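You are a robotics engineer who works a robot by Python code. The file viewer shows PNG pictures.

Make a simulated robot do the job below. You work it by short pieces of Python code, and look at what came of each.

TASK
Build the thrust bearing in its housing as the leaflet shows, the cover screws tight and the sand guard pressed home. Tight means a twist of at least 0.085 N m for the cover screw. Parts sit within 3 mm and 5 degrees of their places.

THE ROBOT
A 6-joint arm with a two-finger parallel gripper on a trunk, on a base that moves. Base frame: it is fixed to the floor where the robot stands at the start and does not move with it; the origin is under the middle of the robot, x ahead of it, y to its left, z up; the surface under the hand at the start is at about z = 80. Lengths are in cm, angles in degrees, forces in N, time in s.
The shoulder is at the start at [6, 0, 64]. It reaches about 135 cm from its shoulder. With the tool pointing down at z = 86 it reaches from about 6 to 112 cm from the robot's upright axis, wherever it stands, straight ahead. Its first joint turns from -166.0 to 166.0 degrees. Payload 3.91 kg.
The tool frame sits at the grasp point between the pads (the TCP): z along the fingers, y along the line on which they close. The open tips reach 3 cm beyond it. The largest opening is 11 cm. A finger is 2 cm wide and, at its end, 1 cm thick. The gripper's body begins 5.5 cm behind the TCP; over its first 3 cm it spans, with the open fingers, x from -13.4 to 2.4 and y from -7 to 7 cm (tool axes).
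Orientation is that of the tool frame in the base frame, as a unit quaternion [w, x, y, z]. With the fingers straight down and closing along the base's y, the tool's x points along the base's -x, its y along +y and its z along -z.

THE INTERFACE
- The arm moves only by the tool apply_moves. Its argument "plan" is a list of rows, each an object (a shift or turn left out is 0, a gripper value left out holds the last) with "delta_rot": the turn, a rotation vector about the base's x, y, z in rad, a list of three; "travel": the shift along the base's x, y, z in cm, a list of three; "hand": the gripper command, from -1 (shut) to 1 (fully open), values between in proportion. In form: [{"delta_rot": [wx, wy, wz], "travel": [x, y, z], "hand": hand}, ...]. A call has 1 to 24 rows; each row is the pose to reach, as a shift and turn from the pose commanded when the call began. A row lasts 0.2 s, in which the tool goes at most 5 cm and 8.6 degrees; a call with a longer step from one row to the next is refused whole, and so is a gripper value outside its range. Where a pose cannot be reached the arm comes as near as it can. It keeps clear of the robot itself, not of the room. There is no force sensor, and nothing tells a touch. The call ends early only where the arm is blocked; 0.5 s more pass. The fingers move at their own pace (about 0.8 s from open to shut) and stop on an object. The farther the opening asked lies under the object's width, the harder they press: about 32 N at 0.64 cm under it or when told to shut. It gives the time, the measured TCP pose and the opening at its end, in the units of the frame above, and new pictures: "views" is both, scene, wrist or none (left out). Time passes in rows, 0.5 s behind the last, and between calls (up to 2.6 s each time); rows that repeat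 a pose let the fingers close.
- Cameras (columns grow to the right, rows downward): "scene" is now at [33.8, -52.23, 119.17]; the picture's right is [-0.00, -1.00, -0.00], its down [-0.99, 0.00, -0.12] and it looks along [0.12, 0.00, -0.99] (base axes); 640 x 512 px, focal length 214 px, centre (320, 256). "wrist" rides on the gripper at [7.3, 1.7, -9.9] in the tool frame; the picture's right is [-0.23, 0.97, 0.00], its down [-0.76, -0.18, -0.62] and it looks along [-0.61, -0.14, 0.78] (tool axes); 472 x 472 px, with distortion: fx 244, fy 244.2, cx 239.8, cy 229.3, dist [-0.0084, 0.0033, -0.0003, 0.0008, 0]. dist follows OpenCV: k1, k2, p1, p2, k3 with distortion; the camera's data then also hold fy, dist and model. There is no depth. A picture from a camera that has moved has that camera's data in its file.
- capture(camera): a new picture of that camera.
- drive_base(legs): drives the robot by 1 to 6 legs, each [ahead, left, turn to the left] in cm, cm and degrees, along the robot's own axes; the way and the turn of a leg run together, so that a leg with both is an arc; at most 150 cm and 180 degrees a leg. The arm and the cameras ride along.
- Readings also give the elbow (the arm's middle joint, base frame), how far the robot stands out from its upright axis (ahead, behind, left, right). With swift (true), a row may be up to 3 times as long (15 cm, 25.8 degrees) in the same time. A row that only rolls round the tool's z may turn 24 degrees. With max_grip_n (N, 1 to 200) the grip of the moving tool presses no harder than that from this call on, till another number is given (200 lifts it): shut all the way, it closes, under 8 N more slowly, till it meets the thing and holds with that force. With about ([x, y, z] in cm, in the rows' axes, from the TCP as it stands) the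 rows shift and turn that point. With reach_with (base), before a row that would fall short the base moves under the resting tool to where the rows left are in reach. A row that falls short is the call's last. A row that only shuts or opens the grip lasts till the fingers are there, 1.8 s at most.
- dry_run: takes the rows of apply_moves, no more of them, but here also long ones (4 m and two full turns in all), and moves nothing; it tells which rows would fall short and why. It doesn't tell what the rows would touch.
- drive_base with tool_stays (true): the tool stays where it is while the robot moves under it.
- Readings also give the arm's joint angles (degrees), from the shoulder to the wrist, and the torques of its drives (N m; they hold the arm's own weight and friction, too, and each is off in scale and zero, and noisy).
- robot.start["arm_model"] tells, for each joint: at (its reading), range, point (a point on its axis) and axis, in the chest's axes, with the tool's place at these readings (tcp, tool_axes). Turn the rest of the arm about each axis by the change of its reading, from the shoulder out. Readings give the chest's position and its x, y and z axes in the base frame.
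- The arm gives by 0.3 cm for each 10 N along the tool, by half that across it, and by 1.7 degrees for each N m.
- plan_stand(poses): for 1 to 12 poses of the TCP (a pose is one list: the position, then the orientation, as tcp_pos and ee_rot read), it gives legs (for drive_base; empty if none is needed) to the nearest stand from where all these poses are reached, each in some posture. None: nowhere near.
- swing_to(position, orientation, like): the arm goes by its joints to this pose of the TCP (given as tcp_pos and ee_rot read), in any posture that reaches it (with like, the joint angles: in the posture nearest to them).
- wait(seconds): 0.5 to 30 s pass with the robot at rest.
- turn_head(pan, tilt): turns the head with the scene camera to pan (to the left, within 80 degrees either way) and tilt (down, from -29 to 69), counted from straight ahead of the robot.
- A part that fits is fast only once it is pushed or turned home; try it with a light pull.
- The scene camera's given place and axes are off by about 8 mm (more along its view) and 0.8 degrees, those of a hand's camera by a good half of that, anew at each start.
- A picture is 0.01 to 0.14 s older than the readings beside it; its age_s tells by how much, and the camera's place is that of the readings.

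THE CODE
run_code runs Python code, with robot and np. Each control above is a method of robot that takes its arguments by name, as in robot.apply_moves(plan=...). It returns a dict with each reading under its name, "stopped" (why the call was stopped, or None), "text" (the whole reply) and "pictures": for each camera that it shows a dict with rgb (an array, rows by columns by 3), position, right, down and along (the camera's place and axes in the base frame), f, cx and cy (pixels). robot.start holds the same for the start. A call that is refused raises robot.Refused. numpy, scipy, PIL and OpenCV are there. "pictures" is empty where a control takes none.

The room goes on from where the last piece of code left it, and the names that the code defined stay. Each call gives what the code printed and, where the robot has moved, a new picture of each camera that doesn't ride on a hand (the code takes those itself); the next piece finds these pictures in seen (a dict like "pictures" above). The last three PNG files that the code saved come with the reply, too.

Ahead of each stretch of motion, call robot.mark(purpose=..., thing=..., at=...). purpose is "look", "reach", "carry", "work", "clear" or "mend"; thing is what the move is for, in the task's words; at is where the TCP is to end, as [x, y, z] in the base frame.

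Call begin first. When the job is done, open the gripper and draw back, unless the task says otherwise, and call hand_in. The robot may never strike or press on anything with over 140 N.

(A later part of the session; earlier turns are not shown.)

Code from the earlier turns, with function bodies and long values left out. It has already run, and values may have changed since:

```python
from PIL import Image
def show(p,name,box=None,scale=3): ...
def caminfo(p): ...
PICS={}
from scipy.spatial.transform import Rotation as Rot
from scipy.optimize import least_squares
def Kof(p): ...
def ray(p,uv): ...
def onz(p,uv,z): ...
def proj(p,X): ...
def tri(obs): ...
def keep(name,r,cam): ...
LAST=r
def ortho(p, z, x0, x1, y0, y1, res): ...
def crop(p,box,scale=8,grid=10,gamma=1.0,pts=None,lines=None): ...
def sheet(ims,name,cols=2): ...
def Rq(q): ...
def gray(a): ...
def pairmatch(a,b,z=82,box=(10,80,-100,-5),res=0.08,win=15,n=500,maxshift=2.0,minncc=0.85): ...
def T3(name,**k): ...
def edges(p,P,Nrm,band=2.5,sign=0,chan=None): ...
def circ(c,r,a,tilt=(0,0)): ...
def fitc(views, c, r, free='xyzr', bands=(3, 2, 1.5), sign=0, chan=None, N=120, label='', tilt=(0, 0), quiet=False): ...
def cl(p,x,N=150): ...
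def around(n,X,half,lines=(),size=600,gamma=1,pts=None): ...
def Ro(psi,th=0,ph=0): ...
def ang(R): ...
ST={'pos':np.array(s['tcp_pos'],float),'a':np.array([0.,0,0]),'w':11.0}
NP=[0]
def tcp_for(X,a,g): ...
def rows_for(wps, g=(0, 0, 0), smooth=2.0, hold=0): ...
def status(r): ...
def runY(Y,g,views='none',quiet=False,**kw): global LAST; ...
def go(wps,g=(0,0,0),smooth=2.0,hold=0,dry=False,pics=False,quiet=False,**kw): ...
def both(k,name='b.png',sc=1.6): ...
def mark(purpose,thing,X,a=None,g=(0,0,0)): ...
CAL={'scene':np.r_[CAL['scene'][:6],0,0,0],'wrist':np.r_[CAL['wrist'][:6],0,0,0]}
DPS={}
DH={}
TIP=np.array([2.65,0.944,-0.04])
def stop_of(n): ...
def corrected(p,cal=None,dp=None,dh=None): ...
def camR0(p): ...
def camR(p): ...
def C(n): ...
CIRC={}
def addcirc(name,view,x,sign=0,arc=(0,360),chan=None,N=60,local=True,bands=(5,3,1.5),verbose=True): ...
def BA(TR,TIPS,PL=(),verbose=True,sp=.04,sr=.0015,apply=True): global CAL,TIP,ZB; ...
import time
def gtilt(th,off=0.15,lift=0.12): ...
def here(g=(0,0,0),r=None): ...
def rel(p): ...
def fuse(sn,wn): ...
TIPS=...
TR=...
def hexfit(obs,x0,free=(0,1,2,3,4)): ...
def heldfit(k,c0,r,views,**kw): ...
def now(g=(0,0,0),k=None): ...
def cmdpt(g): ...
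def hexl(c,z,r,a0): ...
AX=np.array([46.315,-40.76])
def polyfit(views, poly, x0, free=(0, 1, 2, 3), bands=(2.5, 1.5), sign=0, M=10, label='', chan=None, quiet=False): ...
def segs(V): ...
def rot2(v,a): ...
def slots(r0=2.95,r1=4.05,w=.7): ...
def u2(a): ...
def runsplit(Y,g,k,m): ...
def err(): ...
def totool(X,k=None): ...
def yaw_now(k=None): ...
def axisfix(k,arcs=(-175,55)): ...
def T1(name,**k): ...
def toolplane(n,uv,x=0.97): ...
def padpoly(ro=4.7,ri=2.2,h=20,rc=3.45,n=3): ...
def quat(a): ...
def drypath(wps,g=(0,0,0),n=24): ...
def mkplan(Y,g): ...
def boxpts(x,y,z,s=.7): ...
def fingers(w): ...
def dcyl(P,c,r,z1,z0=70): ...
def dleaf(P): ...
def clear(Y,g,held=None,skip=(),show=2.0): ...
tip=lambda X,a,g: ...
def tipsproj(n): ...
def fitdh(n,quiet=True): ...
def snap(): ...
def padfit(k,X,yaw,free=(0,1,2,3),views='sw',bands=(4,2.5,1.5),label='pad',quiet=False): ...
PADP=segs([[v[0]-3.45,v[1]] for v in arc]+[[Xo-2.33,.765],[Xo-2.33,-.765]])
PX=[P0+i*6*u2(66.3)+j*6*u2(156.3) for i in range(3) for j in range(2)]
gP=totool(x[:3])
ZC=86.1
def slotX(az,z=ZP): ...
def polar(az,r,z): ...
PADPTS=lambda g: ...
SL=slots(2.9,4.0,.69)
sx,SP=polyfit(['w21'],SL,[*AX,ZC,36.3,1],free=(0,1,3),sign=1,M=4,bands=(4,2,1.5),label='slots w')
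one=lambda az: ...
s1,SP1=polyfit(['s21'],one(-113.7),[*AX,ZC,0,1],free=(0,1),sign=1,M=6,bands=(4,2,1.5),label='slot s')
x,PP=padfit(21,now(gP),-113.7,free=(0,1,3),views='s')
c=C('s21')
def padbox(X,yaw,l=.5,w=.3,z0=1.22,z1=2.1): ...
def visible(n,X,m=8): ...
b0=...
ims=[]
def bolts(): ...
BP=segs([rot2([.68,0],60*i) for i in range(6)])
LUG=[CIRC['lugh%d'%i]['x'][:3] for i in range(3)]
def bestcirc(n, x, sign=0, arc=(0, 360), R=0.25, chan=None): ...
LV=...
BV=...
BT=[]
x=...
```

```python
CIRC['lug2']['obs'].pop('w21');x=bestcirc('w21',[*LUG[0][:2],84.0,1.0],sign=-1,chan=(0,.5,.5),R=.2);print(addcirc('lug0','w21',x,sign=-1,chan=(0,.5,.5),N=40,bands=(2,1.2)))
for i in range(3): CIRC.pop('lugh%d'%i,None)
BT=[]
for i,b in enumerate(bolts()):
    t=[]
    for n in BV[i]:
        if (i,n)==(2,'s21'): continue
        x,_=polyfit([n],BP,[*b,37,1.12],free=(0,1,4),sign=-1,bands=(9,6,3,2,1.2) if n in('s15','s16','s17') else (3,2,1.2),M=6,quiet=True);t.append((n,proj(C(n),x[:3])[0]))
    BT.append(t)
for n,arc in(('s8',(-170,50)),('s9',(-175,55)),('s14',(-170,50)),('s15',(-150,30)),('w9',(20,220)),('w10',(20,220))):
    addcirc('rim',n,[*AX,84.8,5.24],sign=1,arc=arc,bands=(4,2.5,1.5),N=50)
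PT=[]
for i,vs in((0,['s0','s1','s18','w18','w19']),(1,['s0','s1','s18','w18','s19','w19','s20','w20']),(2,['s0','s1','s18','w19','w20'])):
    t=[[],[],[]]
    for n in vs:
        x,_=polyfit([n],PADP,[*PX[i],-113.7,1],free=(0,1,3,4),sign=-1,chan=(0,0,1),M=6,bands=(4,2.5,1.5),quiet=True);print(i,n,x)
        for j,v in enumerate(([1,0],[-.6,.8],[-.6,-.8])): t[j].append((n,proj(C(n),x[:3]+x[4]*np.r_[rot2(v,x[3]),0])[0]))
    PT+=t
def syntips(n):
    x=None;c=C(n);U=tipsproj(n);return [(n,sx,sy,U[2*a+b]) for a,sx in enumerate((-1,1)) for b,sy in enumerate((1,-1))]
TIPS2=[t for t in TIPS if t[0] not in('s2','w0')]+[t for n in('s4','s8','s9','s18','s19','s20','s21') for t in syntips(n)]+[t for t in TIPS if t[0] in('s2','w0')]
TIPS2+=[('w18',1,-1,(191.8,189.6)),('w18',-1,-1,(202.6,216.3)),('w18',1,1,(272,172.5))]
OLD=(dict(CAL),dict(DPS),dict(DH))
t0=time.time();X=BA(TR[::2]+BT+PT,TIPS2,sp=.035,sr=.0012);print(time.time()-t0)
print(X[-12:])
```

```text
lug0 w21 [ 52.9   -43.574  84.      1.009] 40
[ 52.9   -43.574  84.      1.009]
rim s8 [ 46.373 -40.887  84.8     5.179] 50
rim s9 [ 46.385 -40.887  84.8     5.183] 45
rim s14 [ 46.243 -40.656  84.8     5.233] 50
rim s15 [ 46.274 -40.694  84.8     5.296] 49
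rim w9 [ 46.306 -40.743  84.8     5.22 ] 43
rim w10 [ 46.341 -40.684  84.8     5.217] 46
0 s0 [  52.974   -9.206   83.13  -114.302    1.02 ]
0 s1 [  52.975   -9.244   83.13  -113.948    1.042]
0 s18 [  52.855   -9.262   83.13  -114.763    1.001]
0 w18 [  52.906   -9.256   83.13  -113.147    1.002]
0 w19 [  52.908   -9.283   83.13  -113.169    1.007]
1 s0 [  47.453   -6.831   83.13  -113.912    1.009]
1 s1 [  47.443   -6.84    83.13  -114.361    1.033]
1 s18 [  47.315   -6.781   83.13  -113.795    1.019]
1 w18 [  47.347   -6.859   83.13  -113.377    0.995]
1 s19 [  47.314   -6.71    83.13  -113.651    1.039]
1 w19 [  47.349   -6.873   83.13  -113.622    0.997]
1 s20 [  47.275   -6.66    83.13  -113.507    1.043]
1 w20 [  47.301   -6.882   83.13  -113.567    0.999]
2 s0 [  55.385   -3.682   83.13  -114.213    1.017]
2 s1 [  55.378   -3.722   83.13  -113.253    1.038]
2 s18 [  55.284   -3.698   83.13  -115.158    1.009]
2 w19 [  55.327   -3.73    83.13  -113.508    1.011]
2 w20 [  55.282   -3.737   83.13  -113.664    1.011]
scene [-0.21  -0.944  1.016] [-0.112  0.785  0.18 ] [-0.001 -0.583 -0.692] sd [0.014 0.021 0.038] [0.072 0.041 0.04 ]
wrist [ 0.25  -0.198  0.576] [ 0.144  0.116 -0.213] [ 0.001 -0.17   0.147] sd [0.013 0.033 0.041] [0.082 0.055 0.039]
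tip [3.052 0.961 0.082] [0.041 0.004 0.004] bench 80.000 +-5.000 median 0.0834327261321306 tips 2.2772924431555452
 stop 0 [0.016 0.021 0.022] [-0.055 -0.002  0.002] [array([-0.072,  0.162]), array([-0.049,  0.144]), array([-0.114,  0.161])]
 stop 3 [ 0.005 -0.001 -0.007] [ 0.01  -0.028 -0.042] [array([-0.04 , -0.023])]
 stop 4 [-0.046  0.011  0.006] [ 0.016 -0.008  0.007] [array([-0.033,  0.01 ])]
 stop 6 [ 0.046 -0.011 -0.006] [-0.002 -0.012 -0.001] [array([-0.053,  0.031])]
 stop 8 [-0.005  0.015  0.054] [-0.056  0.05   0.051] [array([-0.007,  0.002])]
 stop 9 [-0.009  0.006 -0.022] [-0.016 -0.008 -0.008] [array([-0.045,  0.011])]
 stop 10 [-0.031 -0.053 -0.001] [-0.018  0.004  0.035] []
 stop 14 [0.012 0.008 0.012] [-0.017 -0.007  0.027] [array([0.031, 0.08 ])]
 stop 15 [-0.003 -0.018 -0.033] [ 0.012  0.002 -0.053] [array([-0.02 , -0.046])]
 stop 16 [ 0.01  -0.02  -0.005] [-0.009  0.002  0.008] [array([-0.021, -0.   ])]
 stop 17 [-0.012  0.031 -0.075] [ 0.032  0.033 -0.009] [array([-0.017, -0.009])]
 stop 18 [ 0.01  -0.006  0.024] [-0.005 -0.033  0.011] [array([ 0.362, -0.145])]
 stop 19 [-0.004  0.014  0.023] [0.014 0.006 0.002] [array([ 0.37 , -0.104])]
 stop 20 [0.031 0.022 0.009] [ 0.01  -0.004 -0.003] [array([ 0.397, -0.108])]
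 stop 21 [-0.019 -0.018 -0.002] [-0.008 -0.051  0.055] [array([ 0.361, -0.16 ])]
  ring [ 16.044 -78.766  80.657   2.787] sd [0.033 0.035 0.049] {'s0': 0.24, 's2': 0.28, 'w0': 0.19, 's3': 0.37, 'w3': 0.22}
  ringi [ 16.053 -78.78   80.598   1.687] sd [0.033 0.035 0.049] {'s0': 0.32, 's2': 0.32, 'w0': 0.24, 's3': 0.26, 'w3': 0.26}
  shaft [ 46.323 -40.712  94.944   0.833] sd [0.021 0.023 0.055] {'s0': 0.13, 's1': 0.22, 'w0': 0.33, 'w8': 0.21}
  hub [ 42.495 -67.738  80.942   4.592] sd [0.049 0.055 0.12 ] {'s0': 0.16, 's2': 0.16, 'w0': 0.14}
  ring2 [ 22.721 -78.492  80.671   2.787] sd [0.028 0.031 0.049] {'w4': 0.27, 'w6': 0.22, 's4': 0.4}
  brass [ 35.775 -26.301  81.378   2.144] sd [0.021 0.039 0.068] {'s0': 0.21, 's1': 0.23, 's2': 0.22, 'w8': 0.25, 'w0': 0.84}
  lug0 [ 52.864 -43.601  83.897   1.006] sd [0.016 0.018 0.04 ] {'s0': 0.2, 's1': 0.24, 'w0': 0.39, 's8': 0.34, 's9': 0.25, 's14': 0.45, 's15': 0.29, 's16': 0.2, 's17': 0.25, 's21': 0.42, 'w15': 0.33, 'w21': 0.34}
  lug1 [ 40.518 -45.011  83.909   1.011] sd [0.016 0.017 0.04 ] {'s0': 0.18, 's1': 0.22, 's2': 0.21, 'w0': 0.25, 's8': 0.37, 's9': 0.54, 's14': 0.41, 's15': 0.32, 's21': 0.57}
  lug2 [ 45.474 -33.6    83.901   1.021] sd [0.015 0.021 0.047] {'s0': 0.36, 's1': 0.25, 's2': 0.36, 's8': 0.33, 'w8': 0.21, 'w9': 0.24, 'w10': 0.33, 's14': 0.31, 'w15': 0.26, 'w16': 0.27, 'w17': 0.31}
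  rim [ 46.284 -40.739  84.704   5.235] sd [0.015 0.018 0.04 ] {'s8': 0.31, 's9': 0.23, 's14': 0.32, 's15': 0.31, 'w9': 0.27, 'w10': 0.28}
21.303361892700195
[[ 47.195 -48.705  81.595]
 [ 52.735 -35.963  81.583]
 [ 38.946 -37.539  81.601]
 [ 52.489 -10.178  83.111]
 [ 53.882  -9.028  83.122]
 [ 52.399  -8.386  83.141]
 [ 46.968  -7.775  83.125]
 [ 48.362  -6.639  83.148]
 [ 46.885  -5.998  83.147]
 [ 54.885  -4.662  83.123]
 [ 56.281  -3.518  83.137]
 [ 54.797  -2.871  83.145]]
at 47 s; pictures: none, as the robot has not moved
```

```python
def fitdh(n,quiet=True):
    p=PICS[n];x0=np.r_[DH.get(n,np.zeros(2)),0.01];tz,hw,dy=TIP
    def model(x):
        Y0=p['width']/2+dy+x[2];P=[];T=[];N=[];th=1.06
        for sg in(1,-1):
            for a,b,nr,m in(((-hw,Y0+.08,tz),(-hw,Y0+.55,tz),(0,0,1),10),((-.75,Y0,tz),(.75,Y0,tz),(0,0,1),12),((hw,Y0,2.7),(hw,Y0,1.2),(1,0,0),12),((-.85,Y0+th,2.3),(-.85,Y0+th,1.0),(0,1,0),12)):
                f=np.array([1,sg,1]);a=np.array(a)*f;b=np.array(b)*f;P.append(np.linspace(a,b,m));T.append(np.tile((b-a)/np.linalg.norm(b-a),(m,1)));N.append(np.tile(np.array(nr)*f,(m,1)))
        return np.vstack(P),np.vstack(N),np.vstack(T)
    cam=lambda x:corrected(p,None,DPS.get(stop_of(n)),x[:2])
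    best=None
    for st in(x0,np.r_[np.radians([-.03,.0]),.01],x0+[.005,0,0],x0-[.005,0,0]):
        x=st.copy()
        for band in(3,1.5):
            c=cam(x);P,N,T=model(x);uv,nn,ok,b=edges(c,P@c['Rt'].T+c['T'],(N@c['Rt'].T,T@c['Rt'].T),band)
            def res(y):
                c=cam(y);r=((proj(c,model(y)[0][ok]@c['Rt'].T+c['T'])-uv[ok])*nn[ok]).sum(1)
                return np.r_[np.sign(r)*np.sqrt(np.log1p(r*r/.25)),(y-x0)/[.005,.002,.04]]
            so=least_squares(res,x,x_scale=[.003,.003,.03]);x=so.x
        sc=np.sum(np.exp(-so.fun[:-3]**2))
        if best is None or sc>best[0]: best=(sc,x)
    DH[n]=best[1][:2].copy()
    if not quiet: print(n,'head',np.degrees(best[1][:2]),best[1][2].round(3),'score %.0f'%best[0])
AX=np.array([46.287,-40.735]);fitdh('s21',False)
SL=slots(2.91,3.99,.67);one=lambda az:segs([rot2(v,az) for v in((2.91,-.335),(3.99,-.335),(3.99,.335),(2.91,.335))])
for z in(85.9,86.0):
    sx,SP=polyfit(['w21'],SL,[*AX,z,36.3,1],free=(0,1,3),sign=1,M=4,bands=(4,2,1.5),label='slots w')
    s1,SP1=polyfit(['s21'],one(-113.6),[*AX,z,0,1],free=(0,1),sign=1,M=6,bands=(4,2,1.5),label='slot s')
x,PP=padfit(20,PX[0],-113.7,free=(0,1,2,3));gP=totool(x[:3],20);print(gP,x[3]-yaw_now(20)[0])
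x,PP=padfit(21,now(gP),-113.7,free=(0,1,3),views='s');print(totool(x[:3]))
c=C('s21')
for h in(1.3,1.35,1.4,1.45): print(h,proj(c,now(gP)+1.25*u2(-113.7)-[0,0,h]))
for h in(2.1,2.2,2.3): print('tab',h,proj(c,now(gP)+.5*u2(-113.7)-[0,0,h]))
T1('rack top',s18=(269.3,309.5),s19=(246,386.5),w18=(272,163.5))
print(now(gP),slotX(-113.6))
```

```text
s21 head [ 0.406 -0.164] -0.006 score 56
slots w [ 46.264 -40.788  85.9    36.617   1.   ] n 68 inl 0.88
slot s [ 46.288 -40.727  85.9     0.      1.   ] n 24 inl 0.96
slots w [ 46.272 -40.786  86.     36.602   1.   ] n 68 inl 0.91
slot s [ 46.234 -40.851  86.      0.      1.   ] n 24 inl 0.96
pad [  52.92    -9.254   83.11  -112.734    1.   ] n 84 inl 0.81
[ 1.503 -0.016  2.001] 1.1001420547420224
pad [  44.842  -43.878   89.139 -114.303    1.   ] n 42 inl 0.60
[ 1.535 -0.01   2.001]
1.3 [[320.702 413.143]]
1.35 [[320.67  411.605]]
1.4 [[320.638 410.086]]
1.45 [[320.607 408.586]]
tab 2.1 [[320.469 403.851]]
tab 2.2 [[320.416 401.266]]
tab 2.3 [[320.364 398.737]]
rack top [ 54.12 -12.51  81.71] [[-0.1, 0.9], [0.8, -1.4], [0.3, 0.2]]
[ 44.824 -43.905  89.139] [ 44.906 -43.896  87.32 ]
at 47 s; pictures: none, as the robot has not moved
```

```python
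ZC=85.94;ZP=ZC+1.38;CC=np.array([46.277,-40.765]);AZ0=-113.5
def slotX(az,z=None): return np.r_[CC+3.45*u2(az)[:2],ZP if z is None else z]
gP=np.array([1.52,-.012,2.0])
d=slotX(AZ0,ZC+2.2+.15)-now(gP);print(d)
go([dict(d=d,a=(-114.3,0),n=2)],gP,smooth=1);k=snap()
def tabview(k,az,name='f.png',extra=[]):
    n='s%d'%k;c=C(n);X=now(gP,k);uv=proj(c,slotX(az,ZC))[0];box=(uv[0]-30,uv[1]-25,uv[0]+30,uv[1]+35)
    S=np.array(one(az))+np.r_[CC,ZC];SP=np.vstack([np.linspace(a,b,8) for a,b in S])
    sheet([crop(PICS[n],box,12,gamma=.7),crop(PICS[n],box,12,gamma=.7,lines=[proj(c,SP),proj(c,padbox(X,az,z0=1.38,z1=2.2))])]+extra,name)
print(now(gP),slotX(AZ0),yaw_now());tabview(k,AZ0)
sx,SP=polyfit(['w%d'%k],SL,[*CC,ZC,36.5,1],free=(0,1,3),sign=1,M=4,bands=(4,2,1.5),label='slots w')
```

```text
[ 0.067 -0.037 -0.85 ]
t 48.1 tcp [44.34, -45.14, 90.28] ang [-114.08    0.      0.  ] w 3.08 | err [-0.05  0.2  -0.03] [0.   0.   0.22] stop None
   j [49.8, 0.8, 0.0, 107.1, 0.0, 71.9, 64.4] tq [1.93, -31.0, 0.06, -15.73, 0.03, -0.23, -0.13]
s22 head [ 0.383 -0.187] -0.005 score 47
[ 44.941 -43.735  88.334] [ 44.901 -43.929  87.32 ] [-114.184    0.084   -0.012]
slots w [ 46.31  -40.719  85.94   36.57    1.   ] n 64 inl 0.94
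at 48 s; pictures: scene, f.png
```

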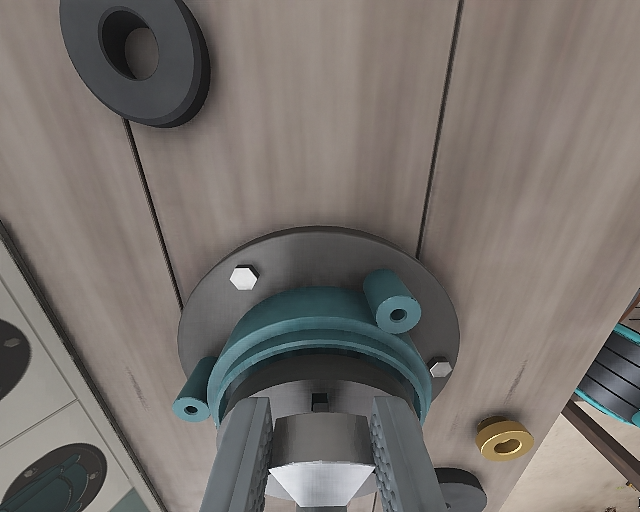

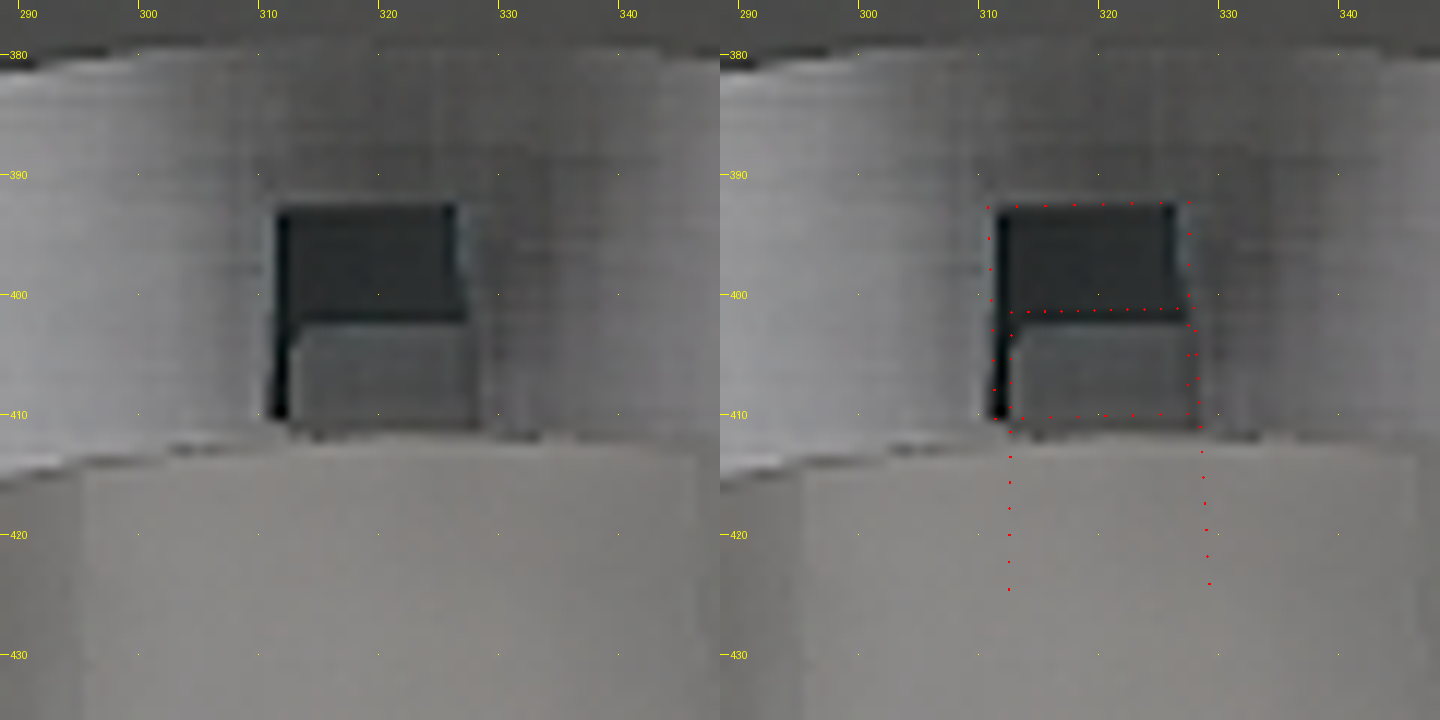

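```python
CMDLOG=[]
_runY=runY
def runY(Y,g,views='none',quiet=False,**kw):
    for y in Y: CMDLOG.append(('row',tcp_for(y[:3],y[3:6],g),y[3:6].copy()))
    r=_runY(Y,g,views,quiet,**kw);CMDLOG.append(('stop',NP[0]+3,r['joint angles'],r['joint torques']));return r
go([dict(d=[-.005,-.16,-.08],n=1.5),dict(d=[0,0,-.38],n=1.5)],gP,smooth=.7);k=snap()
print(now(gP),slotX(AZ0),yaw_now());tabview(k,AZ0,extra=[crop(PICS['s%d'%k],(260,390,385,512),5.8,lines=[proj(C('s%d'%k),polyfit(['s%d'%k],PADP,[*now(gP),-113.5,1],free=(3,),bands=(1,),quiet=True)[1])])])
sx,SP=polyfit(['w%d'%k],SL,[*CC,ZC,36.5,1],free=(0,1,3),sign=1,M=4,bands=(4,2,1.5),label='slots w')
```

```text
t 49.1 tcp [44.25, -45.37, 89.84] ang [-114.08    0.16   -0.03] w 3.08 | err [-0.13  0.13 -0.01] [ 0.16 -0.03  0.22] stop None
   j [49.9, 1.1, 0.0, 107.4, 0.1, 71.5, 64.2] tq [2.35, -31.8, 0.2, -16.01, -0.05, -0.1, -0.27]
s23 head [ 0.4   -0.166] -0.007 score 52
[ 44.867 -43.952  87.898] [ 44.901 -43.929  87.32 ] [-114.188    0.121   -0.01 ]
slots w [ 46.262 -40.762  85.94   36.573   1.   ] n 61 inl 0.93
at 49 s; pictures: scene, f.png
```

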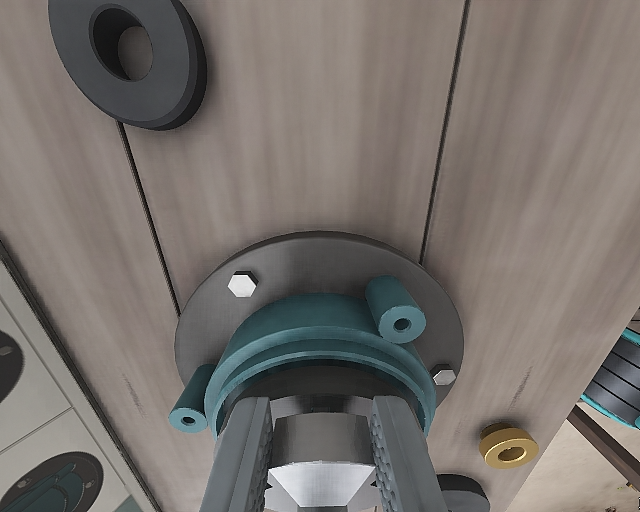

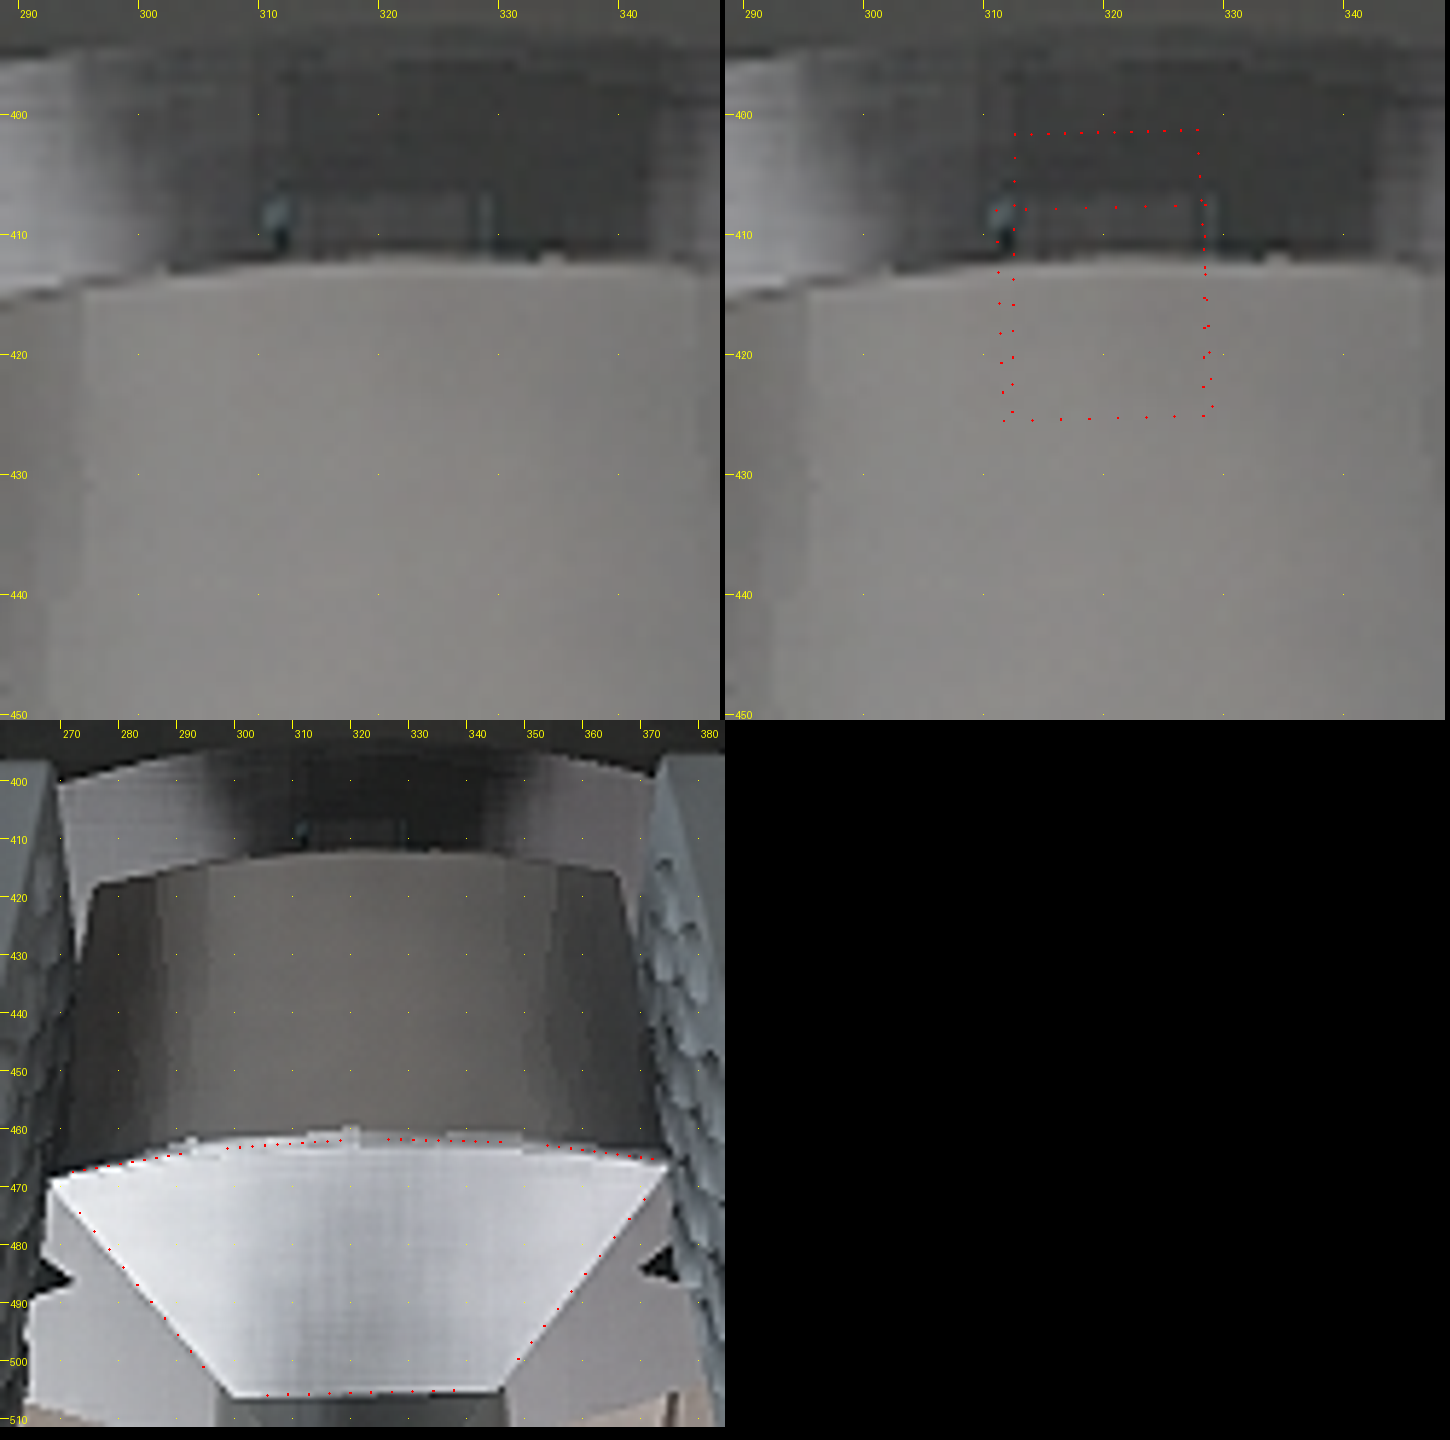

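```python
go([dict(d=[0,0,ZP-.03-now(gP)[2]],v=.4)],gP,smooth=.7);k=snap()
x,PP=padfit(k,now(gP),AZ0,views='s',free=(0,1,3));print(now(gP),totool(x[:3]))
gP0=np.array([1.45,0,2.0]);EB=np.array([-.12,.11,.07])
PX=[np.r_[p[:2]+[.02,0],83.13] for p in PX]
def via(az):
    z=91.3
    if az<-150: return [dict(p=polar(150,9,z))]
    if az<-100: return [dict(p=polar(150,9.5,z)),dict(p=polar(205,7.5,z),v=3.5)]
    if az<-30: return [dict(p=polar(45,9,z)),dict(p=polar(-5,7,z),v=3.5)]
    if az<30: return [dict(p=polar(50,9,z))]
    if az<90: return [dict(p=polar(70,9,z))]
    return [dict(p=polar(105,9,z))]
def spread(W,a0,a1,i0,i1,start):
    # spread the yaw turn over waypoints i0..i1 by path length
    P=[start]
    for w in W: P.append(np.array(w['p'],float) if 'p' in w else P[-1]+np.array(w.get('d',[0,0,0])))
    L=np.r_[0,np.cumsum([np.linalg.norm(b-a) for a,b in zip(P[i0:i1+1],P[i0+1:i1+2])])]
    for j in range(i0,i1+1): W[j]['a']=(a0+(a1-a0)*L[j-i0+1]/L[-1],0);W[j]['va']=8.2
    return W
def back_to_rack(az,i):
    st=cmdpt(gP0)
    W=[dict(w=3.95,n=1.5),dict(n=1),dict(d=[0,0,2.2],v=1.6),dict(p=polar(az,5,91.3),v=3)]+via(az)[::-1]+[dict(p=PX[i]-EB+[-1,-3,7],w=4.4),dict(p=PX[i]-EB+[0,0,2.8],v=3),dict(p=PX[i]-EB,v=1.3)]
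    for w in W[4:]: w['w']=4.4
    spread(W,ST['a'][0],-113.7,4,len(W)-3,st)
    Y,g=rows_for(W,gP0,1.6);return Y,g
Y,g=back_to_rack(AZ0,1);clear(Y,g)
if abs(now(gP)[2]-ZP)<.12:
    mark('clear','pad 1',polar(AZ0,5,91.3),None,gP0);runY(Y[:6],g,quiet=True);mark('reach','pad 2',PX[1],(-113.7,0),gP0);runY(Y[6:],g);k=snap();both(k)
    x,PP=padfit(k,PX[1],-113.7,free=(0,1,2,3));print('in tool',totool(x[:3]))
```

```text
t 50.0 tcp [44.14, -45.33, 89.35] ang [-114.18    0.32   -0.07] w 3.08 | err [-0.24  0.17  0.11] [ 0.32 -0.07  0.12] stop None
   j [50.0, 1.2, 0.0, 107.8, 0.2, 71.0, 64.2] tq [2.86, -31.0, 0.08, -15.99, -0.32, -0.41, -0.25]
s24 head [ 0.408 -0.176] -0.007 score 52
pad [  44.882  -43.874   87.373 -113.463    1.   ] n 42 inl 0.71
[ 44.869 -43.928  87.373] [ 1.574 -0.023  2.   ]
21 rows; near: {('fing', 'stack'): (0.14, 1)}
t 55.4 tcp [46.81, -8.18, 85.04] ang [-113.83   -0.07   -0.32] w 4.33 | err [-0.13  0.1  -0.02] [ 0.07  0.32 -0.13] stop None
   j [11.4, -14.7, 0.0, 127.7, 0.1, 67.3, 102.3] tq [1.76, -10.62, -0.22, -15.76, 0.03, -0.06, -0.29]
s25 head [ 0.395 -0.138] 0.001 score 60
pad [  47.349   -6.85    83.107 -113.445    1.   ] n 83 inl 0.76
in tool [ 1.43  -0.034  1.955]
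at 55 s; pictures: scene, b.png
```

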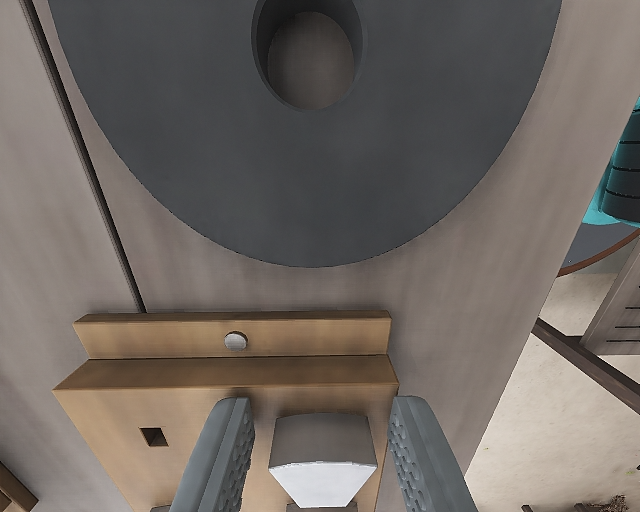

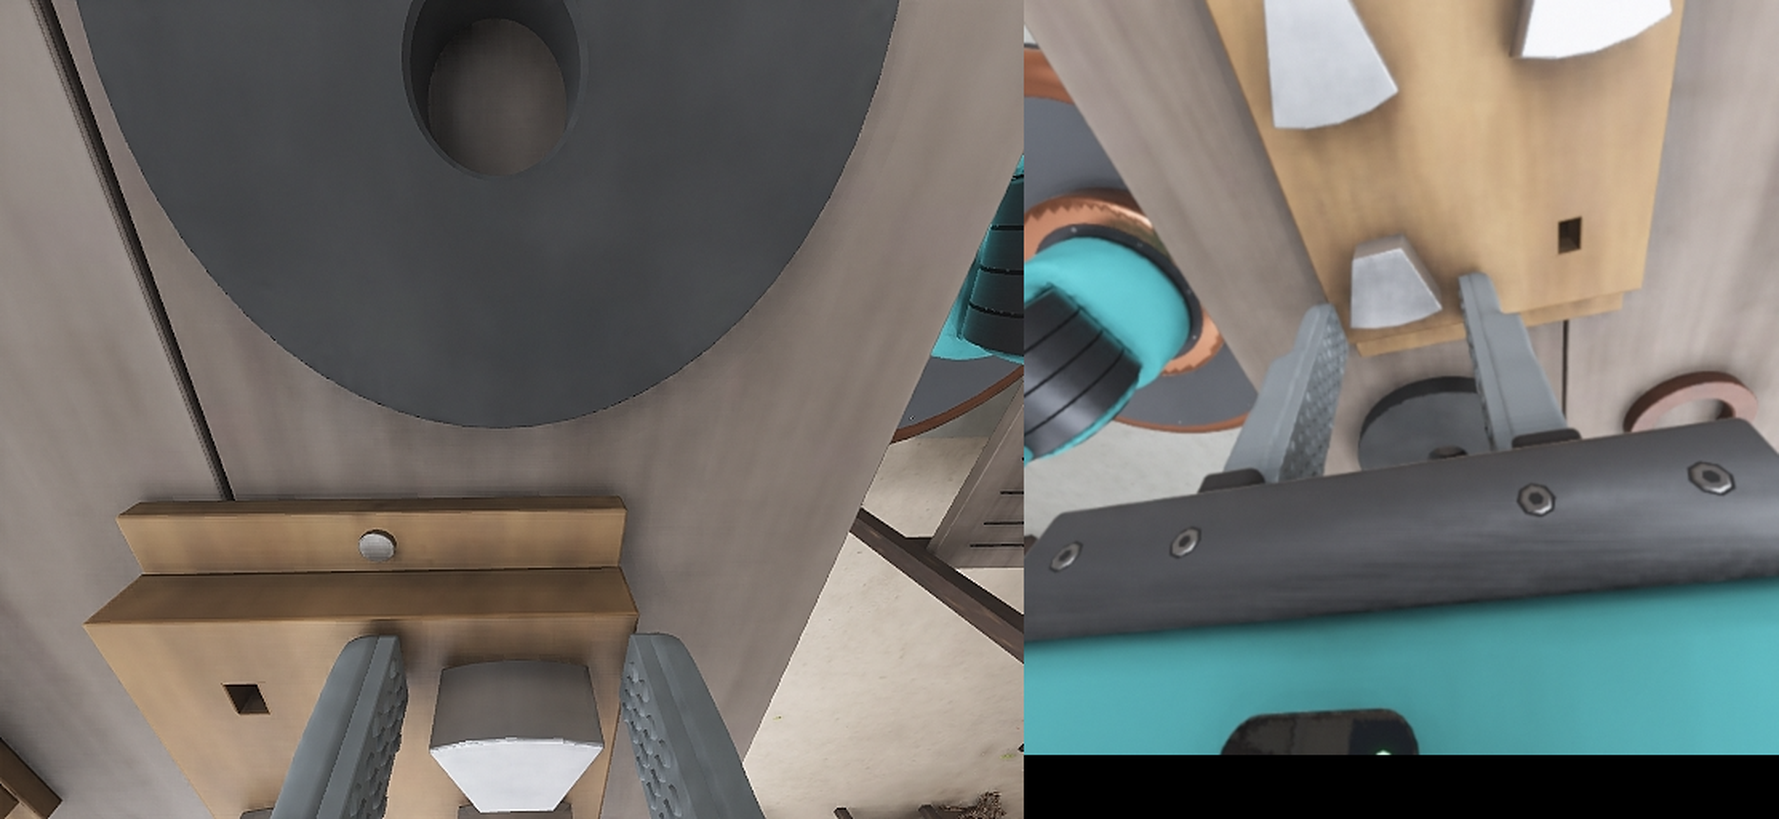

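```python
rs,_=polyfit(['s25','w25'],segs([(.54,-.335),(.54,.335),(-.54,.335),(-.54,-.335)]),[*PX[0][:2],81.75,-113.7,1],free=(0,1,2,3,4),sign=1,bands=(4,2,1.2),M=5,label='rack slot');print(rs[:2]-PX[0][:2])
def grab_pad(i):
    global gP,DY
    go([dict(w=2.3,n=3)],gP0,smooth=.01,hold=0);k=snap()
    x,PP=padfit(k,PX[i],-113.7,free=(0,1,2,3));gP=totool(x[:3]);DY=x[3]-yaw_now()[0];print('in hand',gP,DY)
    return k
def carry_pad(az,name,h=.3,dry=False):
    st=cmdpt(gP);eb=np.array([-.07,.14,0])
    W=[dict(d=[0,0,2.0],v=1.3),dict(p=st+[-.5,-4,6.3])]+via(az)+[dict(p=polar(az,3.75,90.7)-eb,v=3),dict(p=slotX(az,ZC+2.2+h)-eb,v=1.3)]
    spread(W,ST['a'][0],az-DY*.6,1,len(W)-2,st)
    Y,g=rows_for(W,gP,1.8);clear(Y,g,PADPTS(gP))
    if dry: return
    mark('carry',name,slotX(az),(az,0),gP);runY(Y,g);k=snap();return k
def slot_off(k,az,show=True):
    # slot from both cameras, in this stop's frame
    sx,SP=polyfit(['w%d'%k],sum([one(a) for a in FREE if abs((a-az+180)%360-180)>1],[]) or SL,[*CC,ZC,0,1],free=(0,1),sign=1,M=4,bands=(4,2,1.5),label='slots w')
    s1,SP1=polyfit(['s%d'%k],[one(az)[j] for j in(0,1,2)][0:3],[*CC,ZC,0,1],free=(0,1),sign=1,M=8,bands=(4,2,1.5),label='slot s')
    x,PP=padfit(k,now(gP),az,views='s',free=(0,1,3));print('pad in hand',totool(x[:3]),gP)
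    R=np.array([u2(az)[:2],u2(az+90)[:2]]);P=now(gP)[:2]-3.45*u2(az)[:2]
    print('radial,tangential  model',R@(CC-P),'wrist',R@(sx[:2]-P),'scene',R@(s1[:2]-P),'z gap',now(gP)[2]-2.2-ZC,'yaw',yaw_now())
    if show: tabview(k,az,extra=[Image.fromarray(PICS['w%d'%k]['rgb']).resize((720,720))])
    return CC-P,sx[:2]-P,s1[:2]-P
FREE=[-173.5,-53.5,6.5,66.5,126.5]
k=grab_pad(1)
if abs(LAST['width']-3.08)<.12:
    k=carry_pad(-173.5,'pad 2');o=slot_off(k,-173.5)
```

```text
rack slot [  52.851   -9.274   81.7   -113.879    1.022] n 40 inl 0.90
[-0.05  -0.019]
t 56.4 tcp [46.82, -8.17, 85.05] ang [-113.83    0.09   -0.35] w 3.09 | err [-0.12  0.11 -0.01] [ 0.23  0.28 -0.13] stop None
   j [11.4, -14.8, 0.0, 127.7, 0.1, 67.2, 102.3] tq [2.09, -9.46, 0.01, -15.61, 0.06, 0.05, -0.24]
s26 head [ 0.413 -0.091] -0.007 score 52
pad [  47.387   -6.9     83.102 -113.61     1.   ] n 84 inl 0.76
in hand [ 1.395 -0.014  1.975] 0.23358953725025344
15 rows; near: {('palm', 'shaft'): (1.94, 14), ('fing', 'stack'): (1.32, 14), ('held', 'shaft'): (1.09, 14), ('held', 'bench'): (1.05, 15), ('held', 'housing'): (1.94, 14), ('held', 'stack'): (-0.06, 14)}
t 59.9 tcp [41.44, -41.35, 90.47] ang [-173.46   -0.35    0.09] w 3.09 | err [-0.09  0.11  0.05] [-0.13  0.34  0.18] stop None
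   j [49.4, -3.6, 0.0, 111.7, -0.3, 71.9, 124.2] tq [1.58, -26.16, -0.32, -16.28, -0.1, -0.05, -0.27]
s27 head [0.788 0.06 ] -0.013 score 46
slots w [ 46.242 -40.728  85.94    0.      1.   ] n 48 inl 0.88
slot s [ 46.196 -40.696  85.94    0.      1.   ] n 22 inl 0.95
pad [  42.797  -41.228   88.52  -173.69     1.   ] n 42 inl 0.55
pad in hand [1.36  0.003 1.975] [ 1.395 -0.014  1.975]
radial,tangential  model [-0.025 -0.049] wrist [ 0.006 -0.09 ] scene [ 0.048 -0.127] z gap 0.37974050717019736 yaw [-173.558   -0.275    0.069]
at 60 s; pictures: scene, f.png
```

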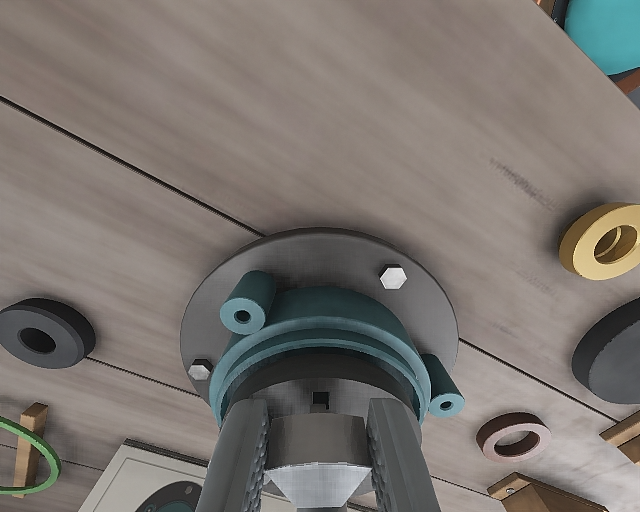

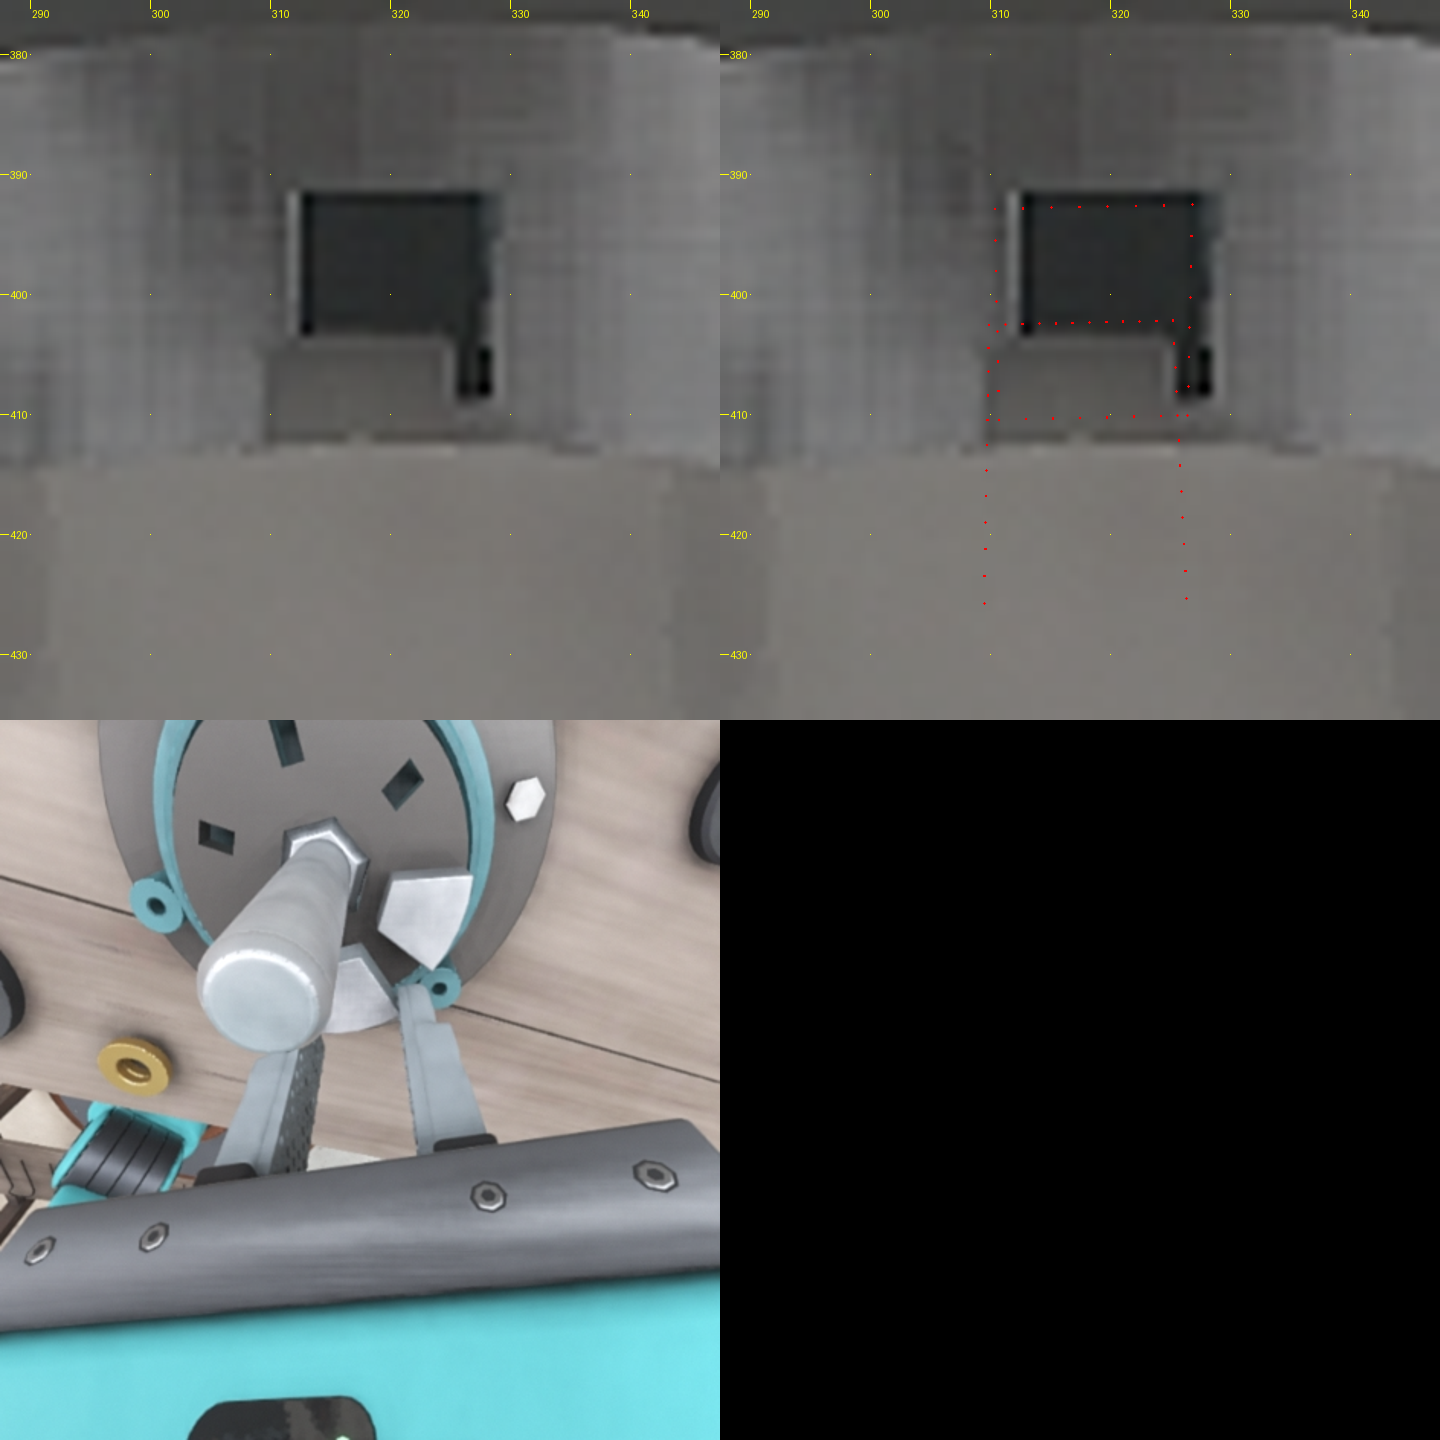

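```python
def padpx(k):
    # outer top edge and inner top edge of the held pad in the scene picture, as a pose in the tool frame
    x,PP=padfit(k,now(gP,k),yaw_now(k)[0],views='s',free=(0,1,3),quiet=True);return totool(x[:3],k)
def insert_pad(az,rad,tan):
    k0=NP[0]+2;t0=padpx(k0);gap=now(gP)[2]-2.2-ZC
    d=rad*u2(az)+tan*u2(az+90)
    go([dict(d=d+[0,0,-max(gap-.15,0)],n=1.5),dict(d=[0,0,-.15-.3],n=1.5)],gP,smooth=.7);k=snap()
    t1=padpx(k);print('shift in hand',t1-t0,'tab depth',ZC+2.2-now(gP)[2])
    if np.linalg.norm(t1-t0)>.08 or ZC+2.2-now(gP)[2]<.17:
        tabview(k,az,extra=[crop(PICS['s%d'%k],(260,390,385,512),5.8)]);return False
    go([dict(d=[0,0,ZP+.02-now(gP)[2]],v=.4)],gP,smooth=.7);k=snap()
    t2=padpx(k);print('shift in hand',t2-t0,'top',now(gP)[2],ZP)
    return np.linalg.norm(t2-t0)<.12 and now(gP)[2]<ZP+.15
def next_pad(az,i,name0,name1):
    FREE.remove(az);Y,g=back_to_rack(az,i);clear(Y,g)
    mark('clear',name0,polar(az,5,91.3),None,gP0);mark('reach',name1,PX[i],(-113.7,0),gP0) if 0 else None
    runY(Y[:6],g,quiet=True);mark('reach',name1,PX[i],(-113.7,0),gP0);runY(Y[6:],g);k=snap();both(k)
    x,PP=padfit(k,PX[i],-113.7,free=(0,1,2,3));t=totool(x[:3]);print('in tool',t);return np.linalg.norm(t-gP0)<.2
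ok=insert_pad(-173.5,.01,-.11);print(ok)
```

```text
t 60.9 tcp [41.44, -41.18, 89.88] ang [-173.58   -0.24    0.1 ] w 3.09 | err [-0.07  0.18  0.14] [-0.13  0.22  0.06] stop None
   j [49.3, -3.7, 0.0, 112.4, -0.2, 71.1, 124.3] tq [1.99, -24.66, 0.29, -14.72, 0.22, 0.73, -0.26]
s28 head [0.779 0.039] -0.01 score 44
shift in hand [ 0.008 -0.002 -0.   ] tab depth 0.20844698015068275
t 61.7 tcp [41.29, -41.31, 89.29] ang [-173.58   -0.13    0.22] w 3.09 | err [-0.22  0.05  0.15] [-0.24  0.1   0.06] stop None
   j [49.3, -3.6, 0.0, 113.0, -0.2, 70.4, 124.3] tq [2.37, -22.7, 0.05, -14.3, -0.12, 0.56, -0.32]
s29 head [ 0.76  -0.084] -0.003 score 48
shift in hand [ 0.095  0.009 -0.   ] top 87.32261315023433 87.32
True
at 62 s; pictures: scene
```

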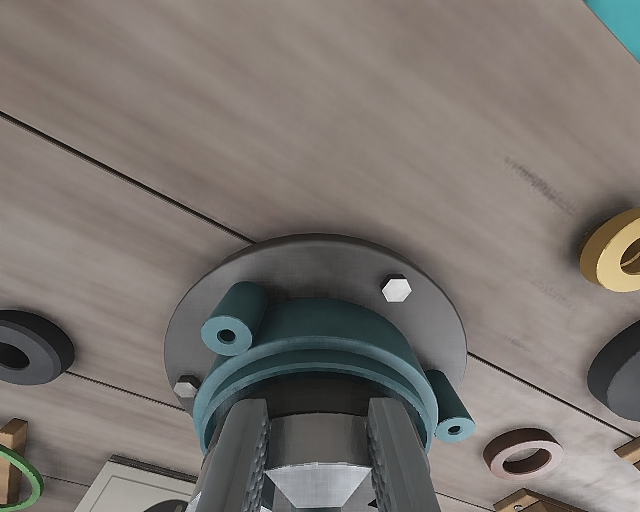

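```python
if next_pad(-173.5,2,'pad 2','pad 3'):
    k=grab_pad(2)
    if abs(LAST['width']-3.08)<.12:
        k=carry_pad(-53.5,'pad 3');o=slot_off(k,-53.5)
```

```text
20 rows; near: {('palm', 'shaft'): (1.79, 20), ('fing', 'stack'): (0.04, 1)}
t 67.5 tcp [54.78, -5.06, 85.01] ang [-113.57    0.1     0.06] w 4.39 | err [-0.07  0.14 -0.05] [ 0.06 -0.1   0.13] stop None
   j [5.9, -7.4, 0.0, 121.4, 0.0, 65.9, 107.8] tq [2.56, -18.43, 0.18, -16.26, 0.03, -0.03, -0.31]
s30 head [ 0.393 -0.078] -0.0 score 55
pad [  55.269   -3.777   83.103 -113.328    1.   ] n 81 inl 0.73
in tool [ 1.358 -0.067  1.899]
t 69.0 tcp [54.7, -5.14, 84.89] ang [-113.67   -0.1    -0.48] w 3.11 | err [-0.15  0.06 -0.17] [0.1  0.48 0.03] stop None
   j [6.0, -7.3, 0.0, 121.3, 0.0, 66.3, 107.6] tq [1.93, -18.38, -0.43, -17.45, 0.02, -1.02, -0.22]
s31 head [ 0.405 -0.085] -0.017 score 54
pad [  55.293   -3.779   83.072 -112.51     1.   ] n 78 inl 0.72
in hand [ 1.471 -0.024  1.861] 1.1590144682951404
17 rows; near: {('fing', 'stack'): (1.2, 16), ('held', 'shaft'): (1.29, 16), ('held', 'bench'): (1.16, 17), ('held', 'housing'): (1.94, 16), ('held', 'stack'): (-0.06, 16)}
t 73.4 tcp [49.12, -44.77, 90.31] ang [-54.51   0.21   0.15] w 3.11 | err [-0.16  0.09  0.01] [ 0.26 -0.   -0.32] stop None
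   j [46.2, 3.6, 0.0, 104.0, 0.2, 72.4, 8.2] tq [1.62, -35.78, 0.68, -17.04, 0.0, -0.33, -0.26]
s32 head [-0.054 -0.01 ] -0.023 score 51
slots w [ 46.309 -40.752  85.94    0.      1.   ] n 43 inl 0.47
slot s [ 46.238 -40.801  85.94    0.      1.   ] n 22 inl 0.91
pad [ 48.22  -43.585  88.458 -55.017   1.   ] n 35 inl 0.49
pad in hand [ 1.423 -0.056  1.861] [ 1.471 -0.024  1.861]
radial,tangential  model [0.075 0.083] wrist [0.083 0.117] scene [0.081 0.03 ] z gap 0.31818248772678714 yaw [-54.468   0.235   0.131]
at 73 s; pictures: scene, b.png, f.png
```

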